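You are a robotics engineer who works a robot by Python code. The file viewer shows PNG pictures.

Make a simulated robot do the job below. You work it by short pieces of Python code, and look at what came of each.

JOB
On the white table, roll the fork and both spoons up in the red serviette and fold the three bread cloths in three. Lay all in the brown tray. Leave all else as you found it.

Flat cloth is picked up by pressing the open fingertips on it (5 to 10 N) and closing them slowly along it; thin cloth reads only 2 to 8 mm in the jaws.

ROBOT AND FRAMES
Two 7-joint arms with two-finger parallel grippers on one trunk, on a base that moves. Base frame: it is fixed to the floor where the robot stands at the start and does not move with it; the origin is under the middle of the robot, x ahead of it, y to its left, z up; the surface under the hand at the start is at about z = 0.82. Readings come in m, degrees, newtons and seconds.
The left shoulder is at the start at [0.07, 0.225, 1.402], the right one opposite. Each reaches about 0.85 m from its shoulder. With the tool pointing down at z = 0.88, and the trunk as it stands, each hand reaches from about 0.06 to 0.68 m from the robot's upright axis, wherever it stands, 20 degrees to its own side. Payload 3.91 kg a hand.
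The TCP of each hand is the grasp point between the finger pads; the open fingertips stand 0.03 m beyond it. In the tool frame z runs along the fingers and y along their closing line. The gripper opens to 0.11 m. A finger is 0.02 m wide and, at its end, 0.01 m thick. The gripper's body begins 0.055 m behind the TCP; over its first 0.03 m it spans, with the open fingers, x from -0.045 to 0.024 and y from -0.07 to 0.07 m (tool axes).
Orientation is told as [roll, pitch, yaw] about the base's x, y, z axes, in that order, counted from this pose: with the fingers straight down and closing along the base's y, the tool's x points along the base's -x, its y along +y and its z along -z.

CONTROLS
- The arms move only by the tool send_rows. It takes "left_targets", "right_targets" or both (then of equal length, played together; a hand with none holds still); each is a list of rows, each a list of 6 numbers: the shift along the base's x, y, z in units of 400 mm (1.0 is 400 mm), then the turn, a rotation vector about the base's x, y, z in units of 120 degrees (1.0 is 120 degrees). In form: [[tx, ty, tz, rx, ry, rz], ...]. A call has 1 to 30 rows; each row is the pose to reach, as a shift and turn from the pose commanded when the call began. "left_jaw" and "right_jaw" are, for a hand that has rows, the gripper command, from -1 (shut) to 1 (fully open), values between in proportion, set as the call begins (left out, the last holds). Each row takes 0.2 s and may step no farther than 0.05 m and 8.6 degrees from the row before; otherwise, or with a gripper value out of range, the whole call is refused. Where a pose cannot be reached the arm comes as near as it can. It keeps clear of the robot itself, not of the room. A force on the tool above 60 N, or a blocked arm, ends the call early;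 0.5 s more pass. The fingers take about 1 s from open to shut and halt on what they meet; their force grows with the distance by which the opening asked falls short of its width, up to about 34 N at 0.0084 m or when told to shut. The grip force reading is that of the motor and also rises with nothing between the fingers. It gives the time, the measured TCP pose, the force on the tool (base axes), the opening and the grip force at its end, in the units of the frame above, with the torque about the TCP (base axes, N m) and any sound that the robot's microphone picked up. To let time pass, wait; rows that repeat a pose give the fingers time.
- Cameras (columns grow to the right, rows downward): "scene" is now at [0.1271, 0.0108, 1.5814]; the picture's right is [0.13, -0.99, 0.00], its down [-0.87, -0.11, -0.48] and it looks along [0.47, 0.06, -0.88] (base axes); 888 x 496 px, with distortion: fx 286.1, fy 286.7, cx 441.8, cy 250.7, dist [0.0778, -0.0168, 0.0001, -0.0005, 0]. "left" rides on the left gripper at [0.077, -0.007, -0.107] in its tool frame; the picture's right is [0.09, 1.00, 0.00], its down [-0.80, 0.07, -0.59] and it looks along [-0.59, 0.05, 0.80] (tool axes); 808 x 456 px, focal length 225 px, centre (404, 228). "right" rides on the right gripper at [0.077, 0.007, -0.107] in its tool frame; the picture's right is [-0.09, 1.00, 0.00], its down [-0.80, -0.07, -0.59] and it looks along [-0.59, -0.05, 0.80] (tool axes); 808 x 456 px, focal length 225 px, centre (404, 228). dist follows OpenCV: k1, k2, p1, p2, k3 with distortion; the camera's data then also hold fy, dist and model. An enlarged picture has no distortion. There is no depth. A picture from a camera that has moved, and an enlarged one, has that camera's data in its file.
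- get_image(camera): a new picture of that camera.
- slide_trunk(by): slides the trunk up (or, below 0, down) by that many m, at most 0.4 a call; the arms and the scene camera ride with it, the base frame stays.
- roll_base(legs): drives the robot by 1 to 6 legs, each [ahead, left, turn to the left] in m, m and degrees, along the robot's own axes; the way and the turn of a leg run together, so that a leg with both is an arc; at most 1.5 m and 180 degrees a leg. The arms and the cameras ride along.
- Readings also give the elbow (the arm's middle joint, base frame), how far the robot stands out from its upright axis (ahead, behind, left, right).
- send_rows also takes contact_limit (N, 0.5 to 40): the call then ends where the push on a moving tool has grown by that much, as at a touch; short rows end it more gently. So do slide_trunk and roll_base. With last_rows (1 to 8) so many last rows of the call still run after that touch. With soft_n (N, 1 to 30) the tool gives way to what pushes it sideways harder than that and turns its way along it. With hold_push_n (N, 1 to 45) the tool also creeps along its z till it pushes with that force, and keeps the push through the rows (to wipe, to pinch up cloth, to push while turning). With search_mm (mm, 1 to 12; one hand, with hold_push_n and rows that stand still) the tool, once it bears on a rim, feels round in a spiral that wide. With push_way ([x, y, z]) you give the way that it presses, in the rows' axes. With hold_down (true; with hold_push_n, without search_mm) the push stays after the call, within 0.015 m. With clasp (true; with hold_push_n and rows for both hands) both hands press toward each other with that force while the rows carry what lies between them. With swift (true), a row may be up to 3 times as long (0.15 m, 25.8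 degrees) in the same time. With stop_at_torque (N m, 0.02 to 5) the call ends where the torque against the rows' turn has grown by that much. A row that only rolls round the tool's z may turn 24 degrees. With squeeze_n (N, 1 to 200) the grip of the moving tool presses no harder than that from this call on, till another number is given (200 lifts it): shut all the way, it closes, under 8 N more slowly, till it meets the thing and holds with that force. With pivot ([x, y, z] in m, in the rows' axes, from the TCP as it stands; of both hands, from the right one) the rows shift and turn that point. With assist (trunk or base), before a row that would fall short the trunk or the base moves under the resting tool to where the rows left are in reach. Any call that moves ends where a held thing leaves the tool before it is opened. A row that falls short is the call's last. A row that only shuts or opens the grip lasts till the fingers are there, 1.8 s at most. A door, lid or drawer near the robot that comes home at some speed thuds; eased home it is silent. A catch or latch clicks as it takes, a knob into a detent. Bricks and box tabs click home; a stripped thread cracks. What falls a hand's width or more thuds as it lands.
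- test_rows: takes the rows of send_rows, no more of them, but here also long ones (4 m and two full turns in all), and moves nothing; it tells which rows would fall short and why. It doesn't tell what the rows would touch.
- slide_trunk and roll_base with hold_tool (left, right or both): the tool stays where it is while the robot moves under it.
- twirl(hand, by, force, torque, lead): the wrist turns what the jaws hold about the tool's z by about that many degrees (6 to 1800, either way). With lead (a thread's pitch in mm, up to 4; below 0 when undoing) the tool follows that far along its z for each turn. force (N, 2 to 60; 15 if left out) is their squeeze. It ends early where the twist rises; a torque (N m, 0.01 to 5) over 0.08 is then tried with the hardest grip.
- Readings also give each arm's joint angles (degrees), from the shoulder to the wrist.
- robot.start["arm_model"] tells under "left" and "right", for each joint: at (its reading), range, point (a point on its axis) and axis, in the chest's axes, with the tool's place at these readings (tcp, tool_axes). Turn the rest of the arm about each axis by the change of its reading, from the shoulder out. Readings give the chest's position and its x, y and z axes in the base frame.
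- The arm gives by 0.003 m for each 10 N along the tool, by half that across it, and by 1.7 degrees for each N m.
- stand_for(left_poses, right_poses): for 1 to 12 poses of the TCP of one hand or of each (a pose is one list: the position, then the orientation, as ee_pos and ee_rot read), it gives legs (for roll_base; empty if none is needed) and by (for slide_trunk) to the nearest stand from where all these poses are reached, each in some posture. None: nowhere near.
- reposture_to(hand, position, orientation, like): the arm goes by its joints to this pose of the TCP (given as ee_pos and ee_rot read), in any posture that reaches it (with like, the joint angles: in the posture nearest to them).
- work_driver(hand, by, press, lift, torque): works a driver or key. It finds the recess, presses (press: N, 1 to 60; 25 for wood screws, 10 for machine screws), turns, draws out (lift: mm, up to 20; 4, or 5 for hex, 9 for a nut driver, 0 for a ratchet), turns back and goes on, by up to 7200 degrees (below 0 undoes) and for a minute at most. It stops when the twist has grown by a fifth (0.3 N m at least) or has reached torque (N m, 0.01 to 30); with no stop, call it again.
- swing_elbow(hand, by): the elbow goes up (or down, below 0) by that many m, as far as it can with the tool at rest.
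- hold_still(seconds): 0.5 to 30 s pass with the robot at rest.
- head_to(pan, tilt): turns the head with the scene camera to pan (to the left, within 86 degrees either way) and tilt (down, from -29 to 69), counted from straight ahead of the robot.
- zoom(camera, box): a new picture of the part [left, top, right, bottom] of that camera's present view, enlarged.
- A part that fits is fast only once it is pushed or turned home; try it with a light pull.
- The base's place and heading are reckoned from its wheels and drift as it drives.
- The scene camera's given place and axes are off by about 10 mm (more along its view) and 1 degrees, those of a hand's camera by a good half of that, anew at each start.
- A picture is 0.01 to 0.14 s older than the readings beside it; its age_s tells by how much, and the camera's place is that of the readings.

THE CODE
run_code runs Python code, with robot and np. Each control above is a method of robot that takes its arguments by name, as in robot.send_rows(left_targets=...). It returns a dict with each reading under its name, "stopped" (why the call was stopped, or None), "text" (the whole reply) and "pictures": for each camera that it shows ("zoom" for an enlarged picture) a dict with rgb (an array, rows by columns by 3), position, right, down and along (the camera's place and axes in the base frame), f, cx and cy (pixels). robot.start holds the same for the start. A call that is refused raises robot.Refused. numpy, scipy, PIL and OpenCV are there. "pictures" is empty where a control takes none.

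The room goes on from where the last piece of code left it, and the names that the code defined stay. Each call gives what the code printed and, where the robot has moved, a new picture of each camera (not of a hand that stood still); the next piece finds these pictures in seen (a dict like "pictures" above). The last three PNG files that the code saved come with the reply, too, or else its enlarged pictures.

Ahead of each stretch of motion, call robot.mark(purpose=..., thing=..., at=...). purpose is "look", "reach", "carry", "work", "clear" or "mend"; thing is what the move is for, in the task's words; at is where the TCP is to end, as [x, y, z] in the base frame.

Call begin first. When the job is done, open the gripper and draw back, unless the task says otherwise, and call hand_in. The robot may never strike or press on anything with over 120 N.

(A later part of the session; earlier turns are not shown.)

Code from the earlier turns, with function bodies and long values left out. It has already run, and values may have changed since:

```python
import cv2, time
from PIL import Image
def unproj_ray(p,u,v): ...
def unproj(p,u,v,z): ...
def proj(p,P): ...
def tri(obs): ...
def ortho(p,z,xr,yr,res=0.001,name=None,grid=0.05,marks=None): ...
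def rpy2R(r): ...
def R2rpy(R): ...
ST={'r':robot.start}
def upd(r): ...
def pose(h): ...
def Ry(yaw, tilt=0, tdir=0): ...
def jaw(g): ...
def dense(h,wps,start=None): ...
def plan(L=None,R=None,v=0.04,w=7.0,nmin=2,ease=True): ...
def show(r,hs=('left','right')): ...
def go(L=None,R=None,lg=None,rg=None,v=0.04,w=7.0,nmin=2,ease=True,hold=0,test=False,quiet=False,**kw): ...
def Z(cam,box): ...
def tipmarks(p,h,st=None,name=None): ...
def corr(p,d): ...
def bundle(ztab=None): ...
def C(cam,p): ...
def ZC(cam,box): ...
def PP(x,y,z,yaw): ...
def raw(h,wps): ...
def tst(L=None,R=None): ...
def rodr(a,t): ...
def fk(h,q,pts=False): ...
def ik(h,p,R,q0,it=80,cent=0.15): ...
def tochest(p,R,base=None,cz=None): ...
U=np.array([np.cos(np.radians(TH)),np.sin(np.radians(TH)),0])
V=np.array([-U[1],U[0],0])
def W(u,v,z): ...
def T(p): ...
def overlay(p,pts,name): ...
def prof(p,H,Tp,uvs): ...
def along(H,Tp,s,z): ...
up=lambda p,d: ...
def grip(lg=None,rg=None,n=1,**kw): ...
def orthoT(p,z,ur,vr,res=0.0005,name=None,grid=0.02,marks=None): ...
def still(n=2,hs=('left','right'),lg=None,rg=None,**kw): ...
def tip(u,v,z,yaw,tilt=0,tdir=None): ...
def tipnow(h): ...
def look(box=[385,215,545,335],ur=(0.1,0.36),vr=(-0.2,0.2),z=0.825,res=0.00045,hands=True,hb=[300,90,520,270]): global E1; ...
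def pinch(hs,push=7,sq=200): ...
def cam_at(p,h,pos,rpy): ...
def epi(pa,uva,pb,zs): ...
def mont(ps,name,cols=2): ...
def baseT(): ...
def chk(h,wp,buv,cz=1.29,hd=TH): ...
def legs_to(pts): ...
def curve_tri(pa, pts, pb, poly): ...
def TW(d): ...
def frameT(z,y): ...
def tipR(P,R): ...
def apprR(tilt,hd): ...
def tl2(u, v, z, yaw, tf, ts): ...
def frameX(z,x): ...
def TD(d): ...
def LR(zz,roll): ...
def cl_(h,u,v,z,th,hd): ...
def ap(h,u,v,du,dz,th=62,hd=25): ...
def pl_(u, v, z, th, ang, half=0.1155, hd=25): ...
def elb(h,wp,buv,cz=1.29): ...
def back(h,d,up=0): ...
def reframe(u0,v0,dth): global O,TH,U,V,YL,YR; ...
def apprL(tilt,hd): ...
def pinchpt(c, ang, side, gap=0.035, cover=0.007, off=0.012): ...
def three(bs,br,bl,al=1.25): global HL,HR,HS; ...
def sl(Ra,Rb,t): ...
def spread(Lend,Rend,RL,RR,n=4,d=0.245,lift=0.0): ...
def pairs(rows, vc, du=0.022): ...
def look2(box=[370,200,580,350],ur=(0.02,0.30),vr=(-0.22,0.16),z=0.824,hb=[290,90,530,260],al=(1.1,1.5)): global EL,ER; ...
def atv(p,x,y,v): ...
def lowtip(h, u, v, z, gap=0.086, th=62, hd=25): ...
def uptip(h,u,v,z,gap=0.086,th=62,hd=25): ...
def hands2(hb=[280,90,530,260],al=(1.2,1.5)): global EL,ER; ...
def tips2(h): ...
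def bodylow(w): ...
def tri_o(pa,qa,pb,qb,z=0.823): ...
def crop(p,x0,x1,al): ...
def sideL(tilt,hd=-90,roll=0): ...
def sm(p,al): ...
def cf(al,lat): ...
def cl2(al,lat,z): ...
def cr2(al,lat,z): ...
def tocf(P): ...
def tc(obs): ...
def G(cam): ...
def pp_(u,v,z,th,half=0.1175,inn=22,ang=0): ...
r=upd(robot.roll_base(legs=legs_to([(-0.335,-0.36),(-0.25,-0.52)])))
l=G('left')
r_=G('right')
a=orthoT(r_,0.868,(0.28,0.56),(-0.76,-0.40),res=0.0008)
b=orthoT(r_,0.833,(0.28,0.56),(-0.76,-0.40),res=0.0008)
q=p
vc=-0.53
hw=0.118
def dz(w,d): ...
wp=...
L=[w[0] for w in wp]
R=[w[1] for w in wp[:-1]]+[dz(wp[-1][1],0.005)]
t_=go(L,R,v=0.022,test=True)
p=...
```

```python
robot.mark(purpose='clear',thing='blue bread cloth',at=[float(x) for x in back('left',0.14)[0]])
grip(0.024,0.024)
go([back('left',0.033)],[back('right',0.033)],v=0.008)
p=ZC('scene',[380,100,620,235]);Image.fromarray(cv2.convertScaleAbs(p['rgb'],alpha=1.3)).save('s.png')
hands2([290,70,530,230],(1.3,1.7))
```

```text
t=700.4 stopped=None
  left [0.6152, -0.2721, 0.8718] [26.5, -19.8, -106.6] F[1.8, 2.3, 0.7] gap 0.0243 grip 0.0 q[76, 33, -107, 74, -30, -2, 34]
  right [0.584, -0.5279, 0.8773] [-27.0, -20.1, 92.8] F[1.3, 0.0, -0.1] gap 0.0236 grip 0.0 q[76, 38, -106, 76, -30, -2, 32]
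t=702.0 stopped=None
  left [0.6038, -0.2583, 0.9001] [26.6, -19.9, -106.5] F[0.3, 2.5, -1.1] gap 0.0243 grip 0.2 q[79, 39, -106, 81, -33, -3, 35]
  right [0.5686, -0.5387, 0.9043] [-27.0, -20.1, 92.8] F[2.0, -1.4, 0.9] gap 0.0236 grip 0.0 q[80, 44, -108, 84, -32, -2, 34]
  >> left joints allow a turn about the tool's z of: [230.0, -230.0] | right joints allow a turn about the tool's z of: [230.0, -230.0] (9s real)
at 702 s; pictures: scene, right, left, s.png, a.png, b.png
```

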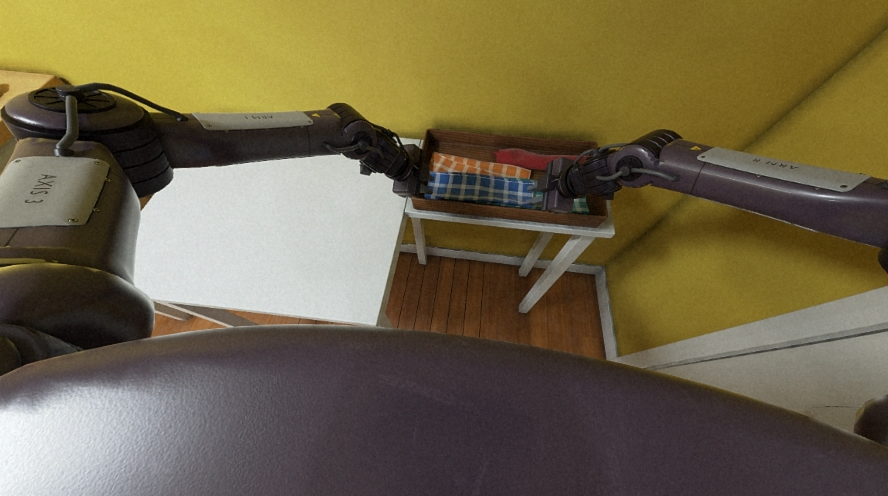

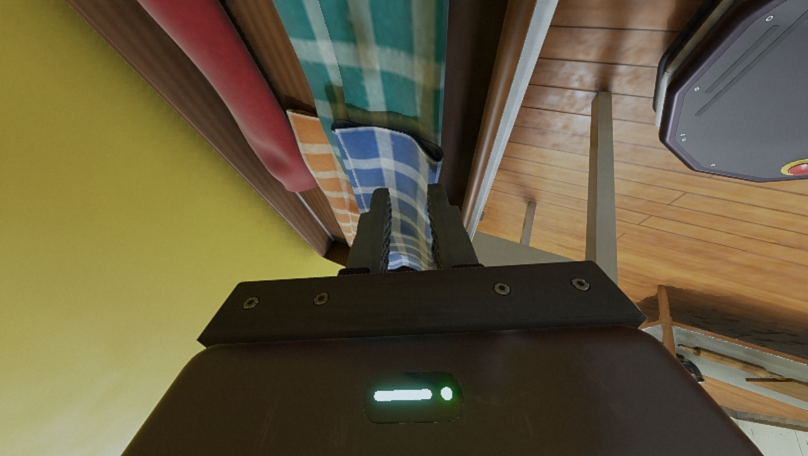

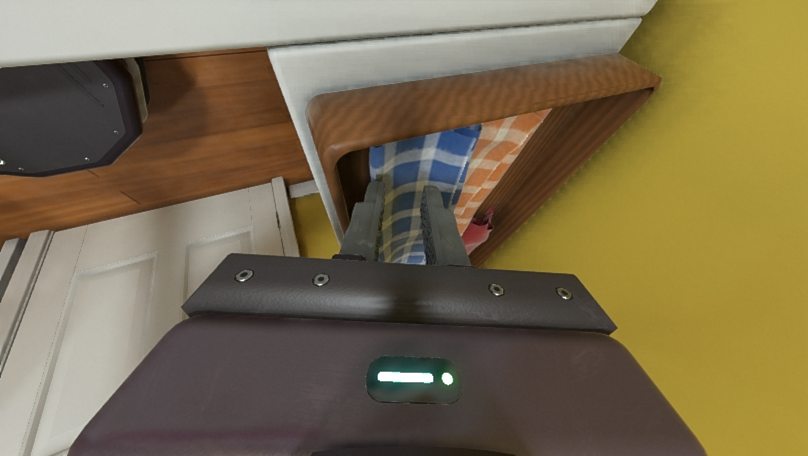

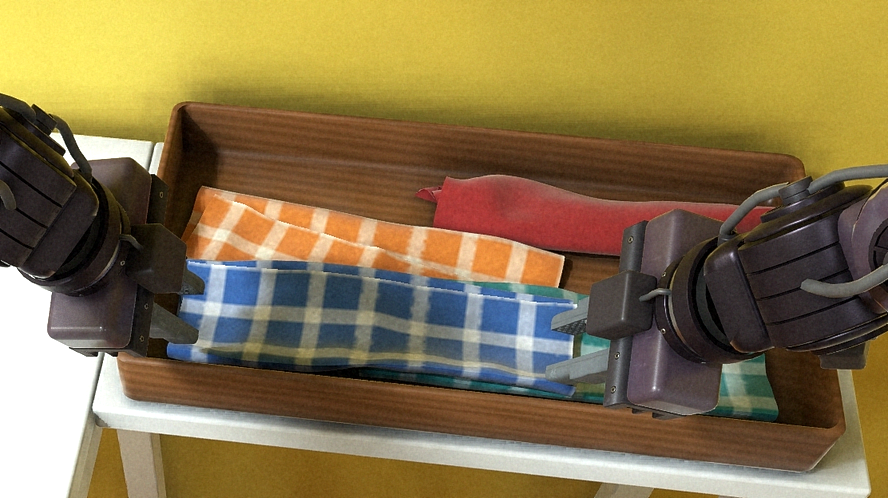

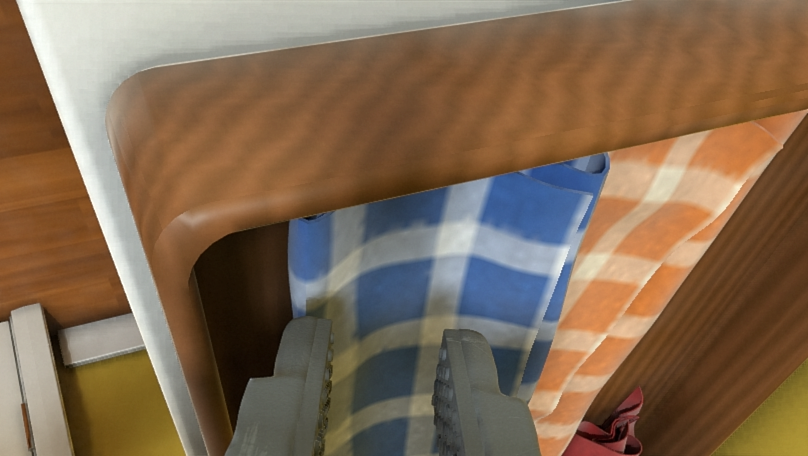

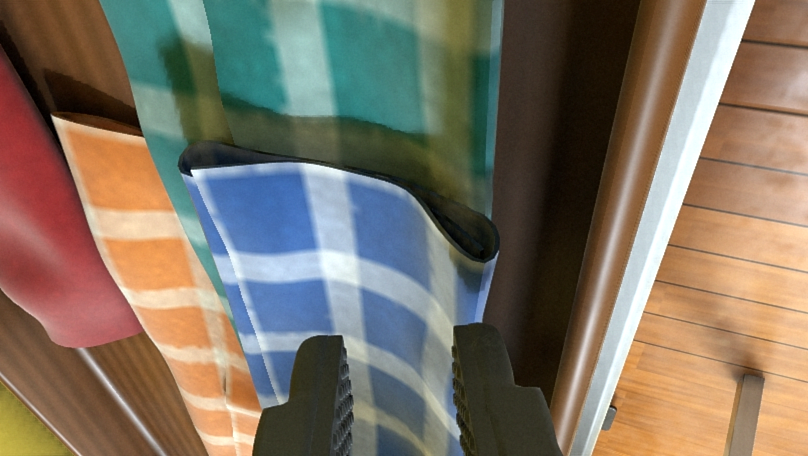

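```python
go([back('left',0.11)],[back('right',0.11)],v=0.035)
p=ZC('scene',[400,105,630,235]);Image.fromarray(cv2.convertScaleAbs(p['rgb'],alpha=1.3)).save('s.png')
hands2([150,0,560,230],(1.3,1.6))
```

```text
t=703.5 stopped=None
  left [0.5659, -0.2118, 0.9923] [26.5, -19.8, -106.5] F[0.4, 3.4, -0.5] gap 0.0243 grip 0.1 q[89, 54, -104, 100, -43, -3, 38]
  right [0.5213, -0.5746, 0.9966] [-27.0, -20.1, 92.8] F[0.9, 0.5, -1.0] gap 0.0236 grip 0.0 q[90, 59, -104, 101, -43, -2, 36]
  >> left joints allow a turn about the tool's z of: [220.0, -140.0] | right joints allow a turn about the tool's z of: [140.0, -220.0] (1s real)
at 703 s; pictures: scene, right, left, s.png, a.png, b.png
```

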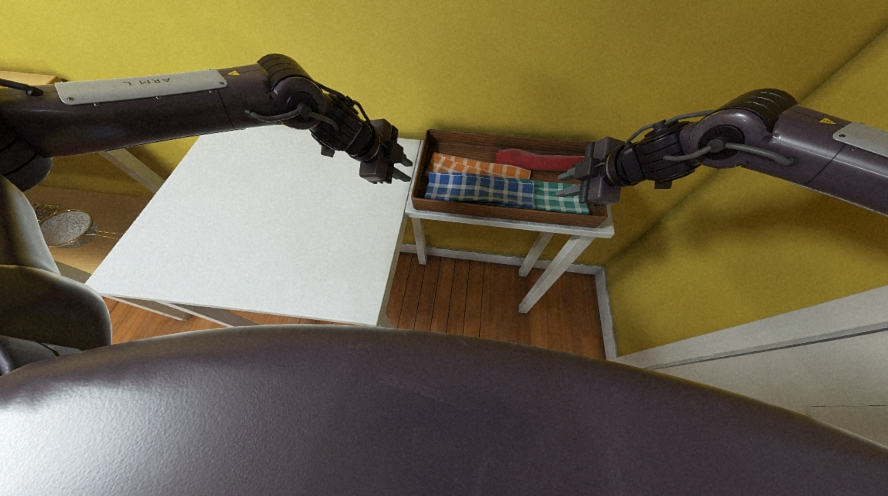

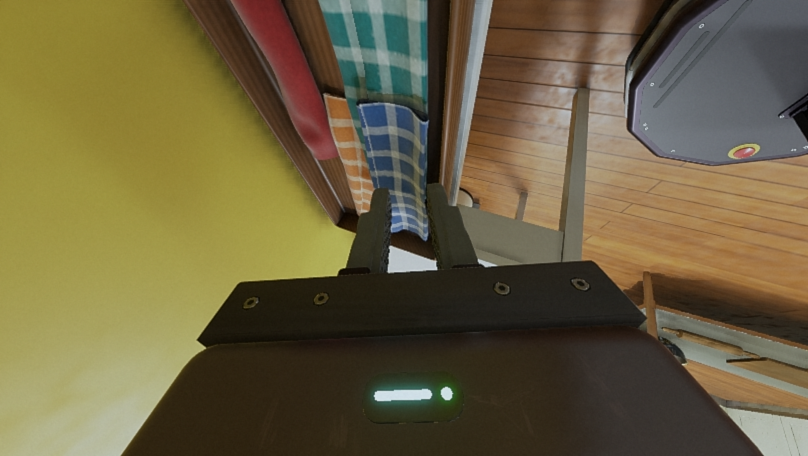

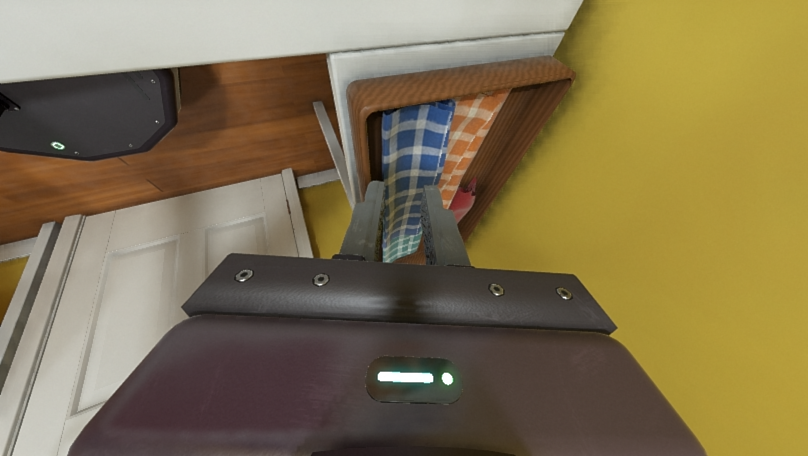

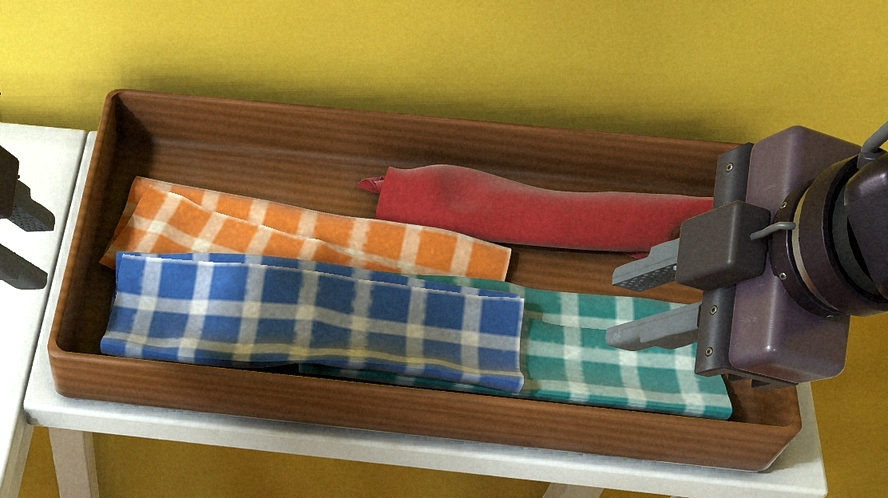

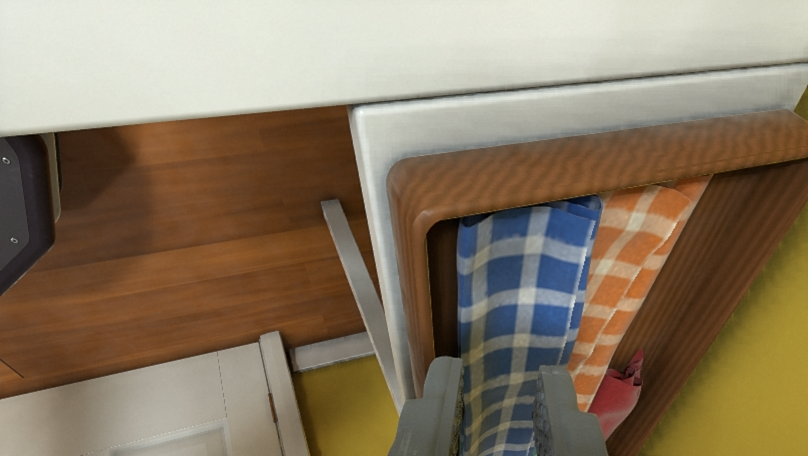

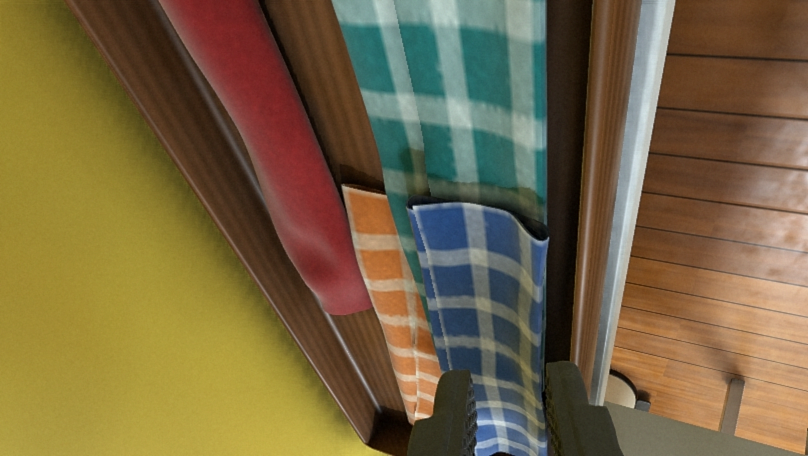

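```python
ES=ZC('scene',[490,165,560,215]);Image.fromarray(cv2.convertScaleAbs(ES['rgb'],alpha=1.5)).save('s.png')
ER=ZC('right',[335,80,455,150]);Image.fromarray(cv2.convertScaleAbs(ER['rgb'],alpha=2.0)).save('b.png')
EL=ZC('left',[360,80,480,150]);Image.fromarray(cv2.convertScaleAbs(EL['rgb'],alpha=1.8)).save('a.png')
```

```text
at 703 s; pictures: s.png, b.png, a.png
```

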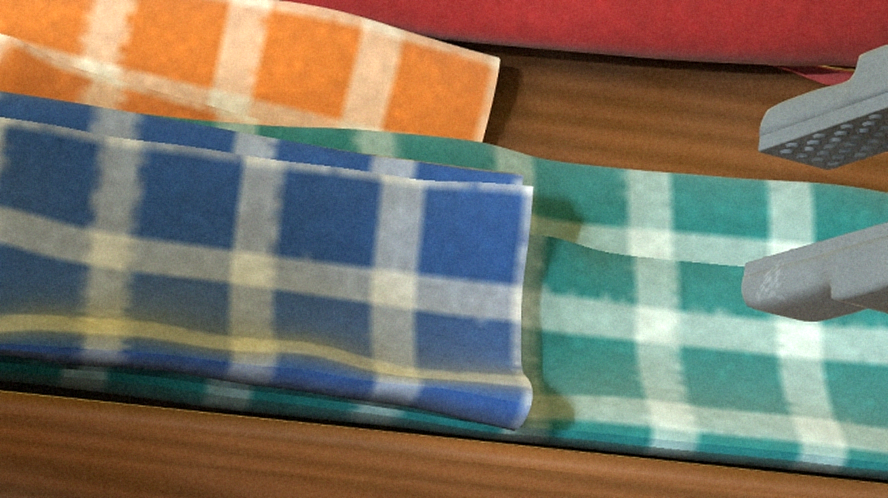

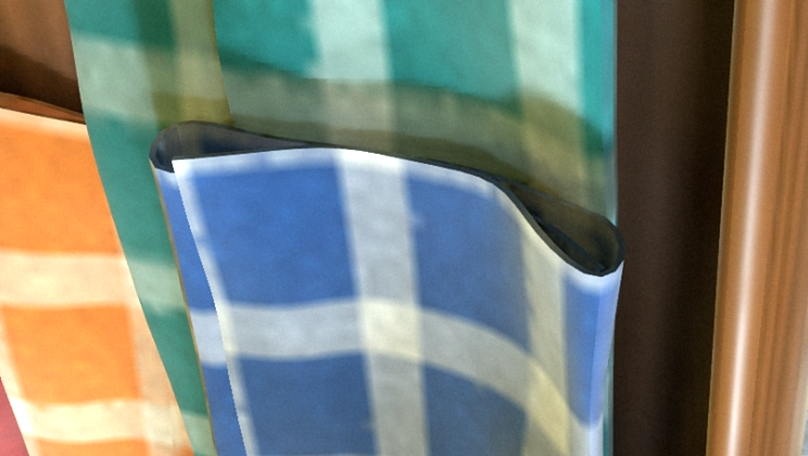

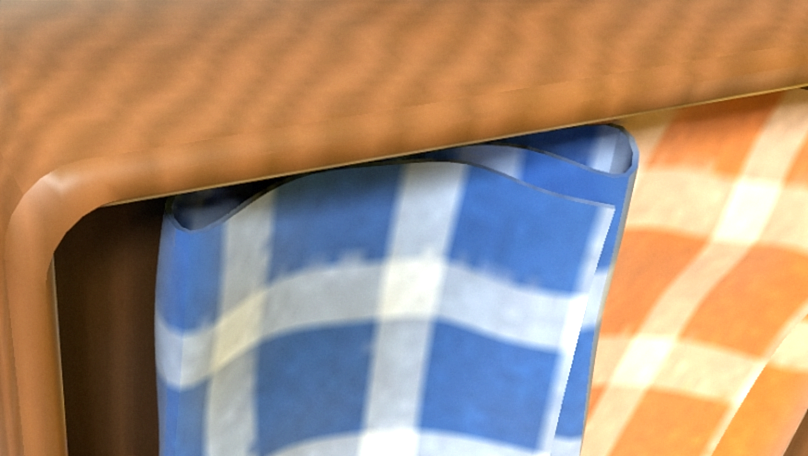

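```python
X,e=tri([(ES,532,186),(ER,173,161)]);X=T(X);print('flap corner',X.round(4),e)
X2,e=tri([(ES,531,395),(ER,598,275)]);X2=T(X2);print('near loop top',X2.round(4),e)
for v_ in (X[1],X2[1]):
    print('v',v_)
    for nm,(x,y) in dict(far_top=(160,168),far_bot=(195,123),mid=(340,146),kink=(497,178),near_top=(598,275),near_out=(624,250),near_bot=(595,213)).items():
        print('  ',nm,atv(ER,x,y,v_))
for nm,(x,y) in dict(near_top=(190,230),near_out=(166,210),mid=(420,160),flap=(613,207),far_top=(620,174),far_bot=(605,125)).items():
    print('L',nm,atv(EL,x,y,-0.378))
p=ZC('scene',[400,105,630,235]);orthoT(p,0.84,(0.32,0.62),(-0.86,-0.34),res=0.0006,name='o1.png');
```

```text
flap corner [ 0.4396 -0.6786  0.8497] [array([ 0.4, -3.4]), array([ 5.1, -1.8])]
near loop top [ 0.3597 -0.6761  0.8564] [array([0.4, 1.1]), array([-1.5,  0.9])]
v -0.6785973439092795
   far_top [ 0.4413 -0.6786  0.853 ]
   far_bot [ 0.442  -0.6786  0.839 ]
   mid [ 0.4135 -0.6786  0.8385]
   kink [ 0.3835 -0.6786  0.8398]
   near_top [ 0.3582 -0.6786  0.8595]
   near_out [ 0.3565 -0.6786  0.8524]
   near_bot [ 0.3644 -0.6786  0.8445]
v -0.6761404194735504
   far_top [ 0.4441 -0.6761  0.8495]
   far_bot [ 0.4448 -0.6761  0.8352]
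   mid [ 0.4157 -0.6761  0.8347]
   kink [ 0.3852 -0.6761  0.8361]
   near_top [ 0.3595 -0.6761  0.8561]
   near_out [ 0.3578 -0.6761  0.8489]
   near_bot [ 0.3658 -0.6761  0.8408]
L near_top [ 0.361  -0.378   0.8467]
L near_out [ 0.3592 -0.378   0.8406]
L mid [ 0.406  -0.378   0.8385]
L flap [ 0.4324 -0.378   0.8597]
L far_top [ 0.4385 -0.378   0.8514]
L far_bot [ 0.4435 -0.378   0.8372]
at 703 s; pictures: o1.png
```

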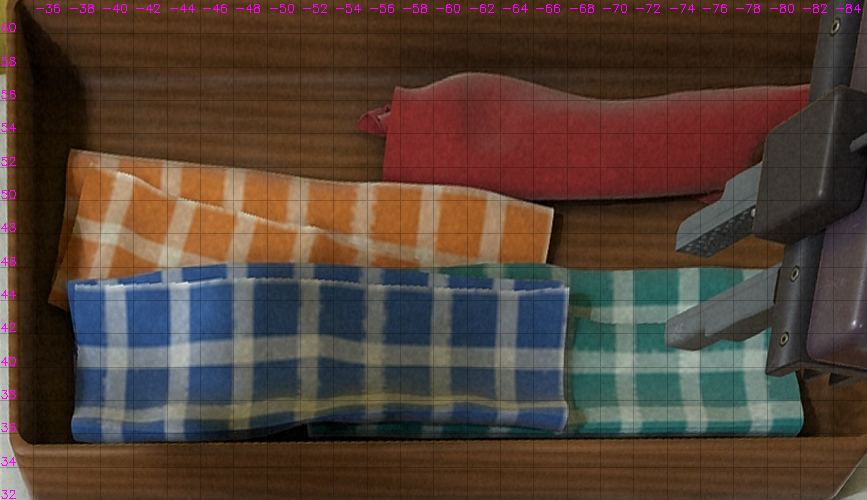

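```python
print([l for l in ST['r']['text'].split('\n') if 'stands' in l or 'elbow' in l])
print(tipnow('left'),tipnow('right'))
wl,wr=pp_(0.215,-0.52,1.0,12,0.185,inn=15)
t_=go([wl],[wr],test=True)
if 'every row' in t_['text']:
    robot.mark(purpose='clear',thing='brown tray',at=[float(x) for x in wl[0]])
    go([wl],[wr],lg=0.11,rg=0.11,hold=1)
    print([l for l in ST['r']['text'].split('\n') if 'stands' in l or 'elbow' in l])
    p=ZC('scene',[400,105,630,235]);Image.fromarray(cv2.convertScaleAbs(p['rgb'],alpha=1.3)).save('s.png')
    p2=ZC('scene',[485,130,605,197]);Image.fromarray(cv2.convertScaleAbs(p2['rgb'],alpha=1.5)).save('s2.png')
```

```text
['left_elbow: [0.291, 0.11, 1.288]', 'right_elbow: [0.167, -0.81, 1.29]', 'stands out: [0.6, 0.26, 0.53, 0.54]']
[ 0.3272 -0.3576  0.967 ] [ 0.327  -0.7006  0.9715]
4 rows: every row is in reach
t=704.9 stopped=None
  left [0.4628, -0.1799, 1.0284] [12.7, -14.7, -100.2] F[1.5, 3.3, 1.0] gap 0.1098 grip 0.1 q[99, 61, -104, 118, -64, 0, 54]
  right [0.4158, -0.5632, 1.0284] [-12.2, -14.5, 86.1] F[1.5, 0.4, 0.0] gap 0.1098 grip 0.1 q[99, 63, -104, 118, -64, 0, 54]
  >> left joints allow a turn about the tool's z of: [230.0, -120.0] | right joints allow a turn about the tool's z of: [120.0, -230.0] (1s real)
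['left_elbow: [0.261, 0.136, 1.314]', 'right_elbow: [0.146, -0.82, 1.313]', 'stands out: [0.54, 0.26, 0.55, 0.56]']
at 705 s; pictures: scene, right, left, s.png, s2.png
```

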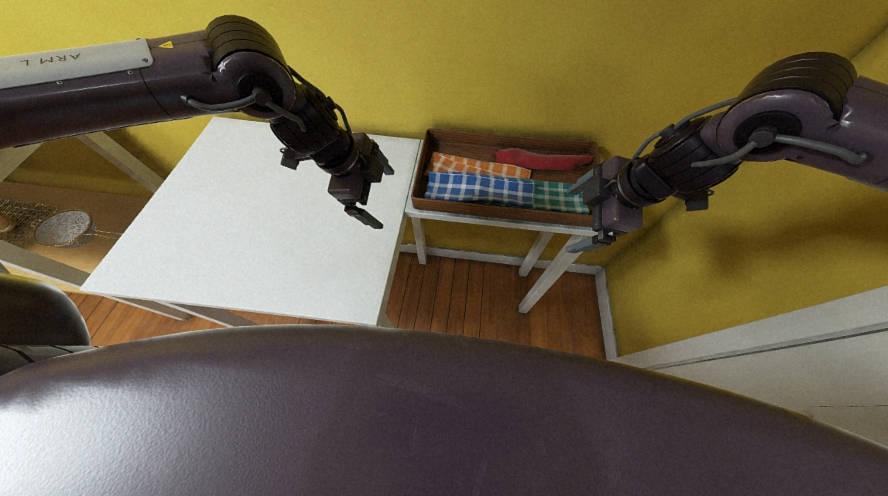

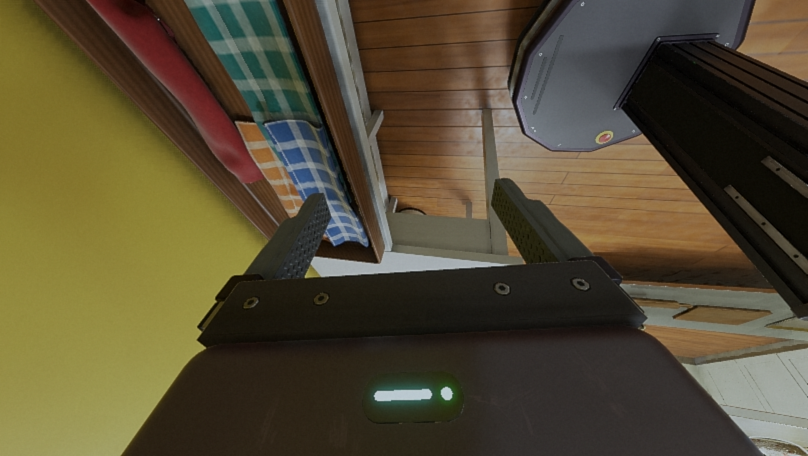

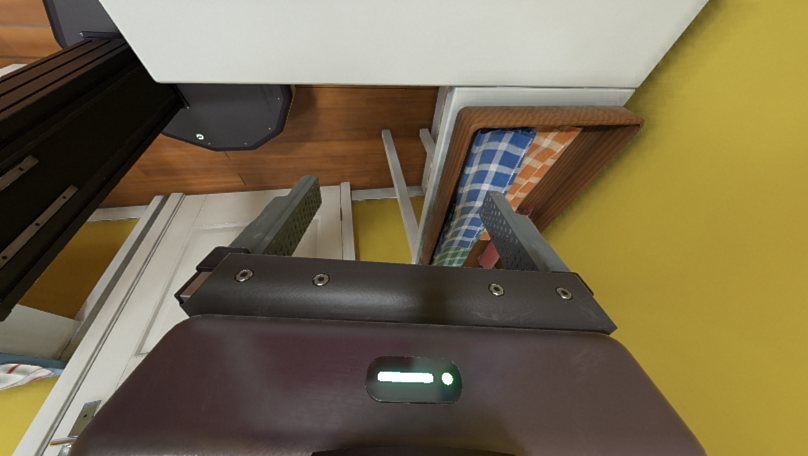

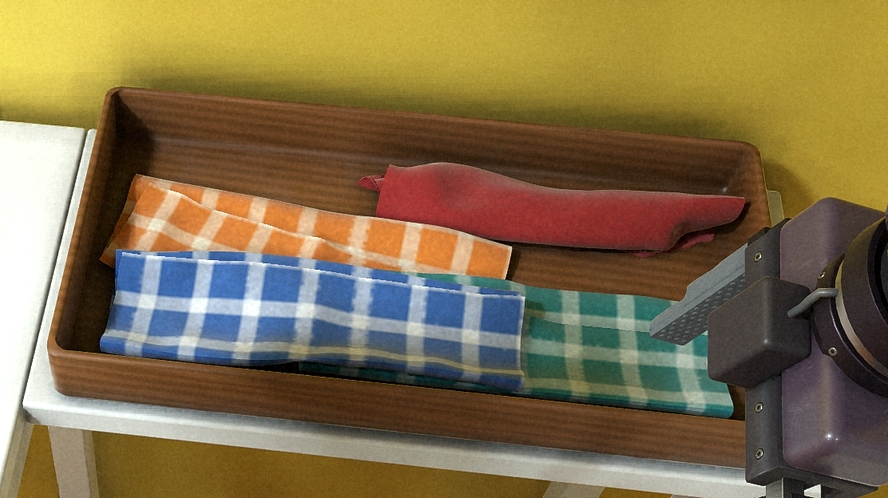

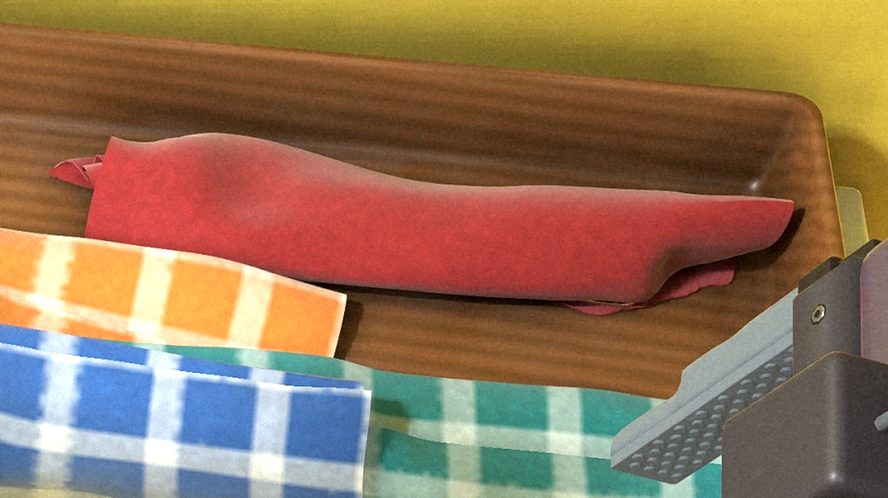

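Request:
hand_in()

```text
Handed in.
```

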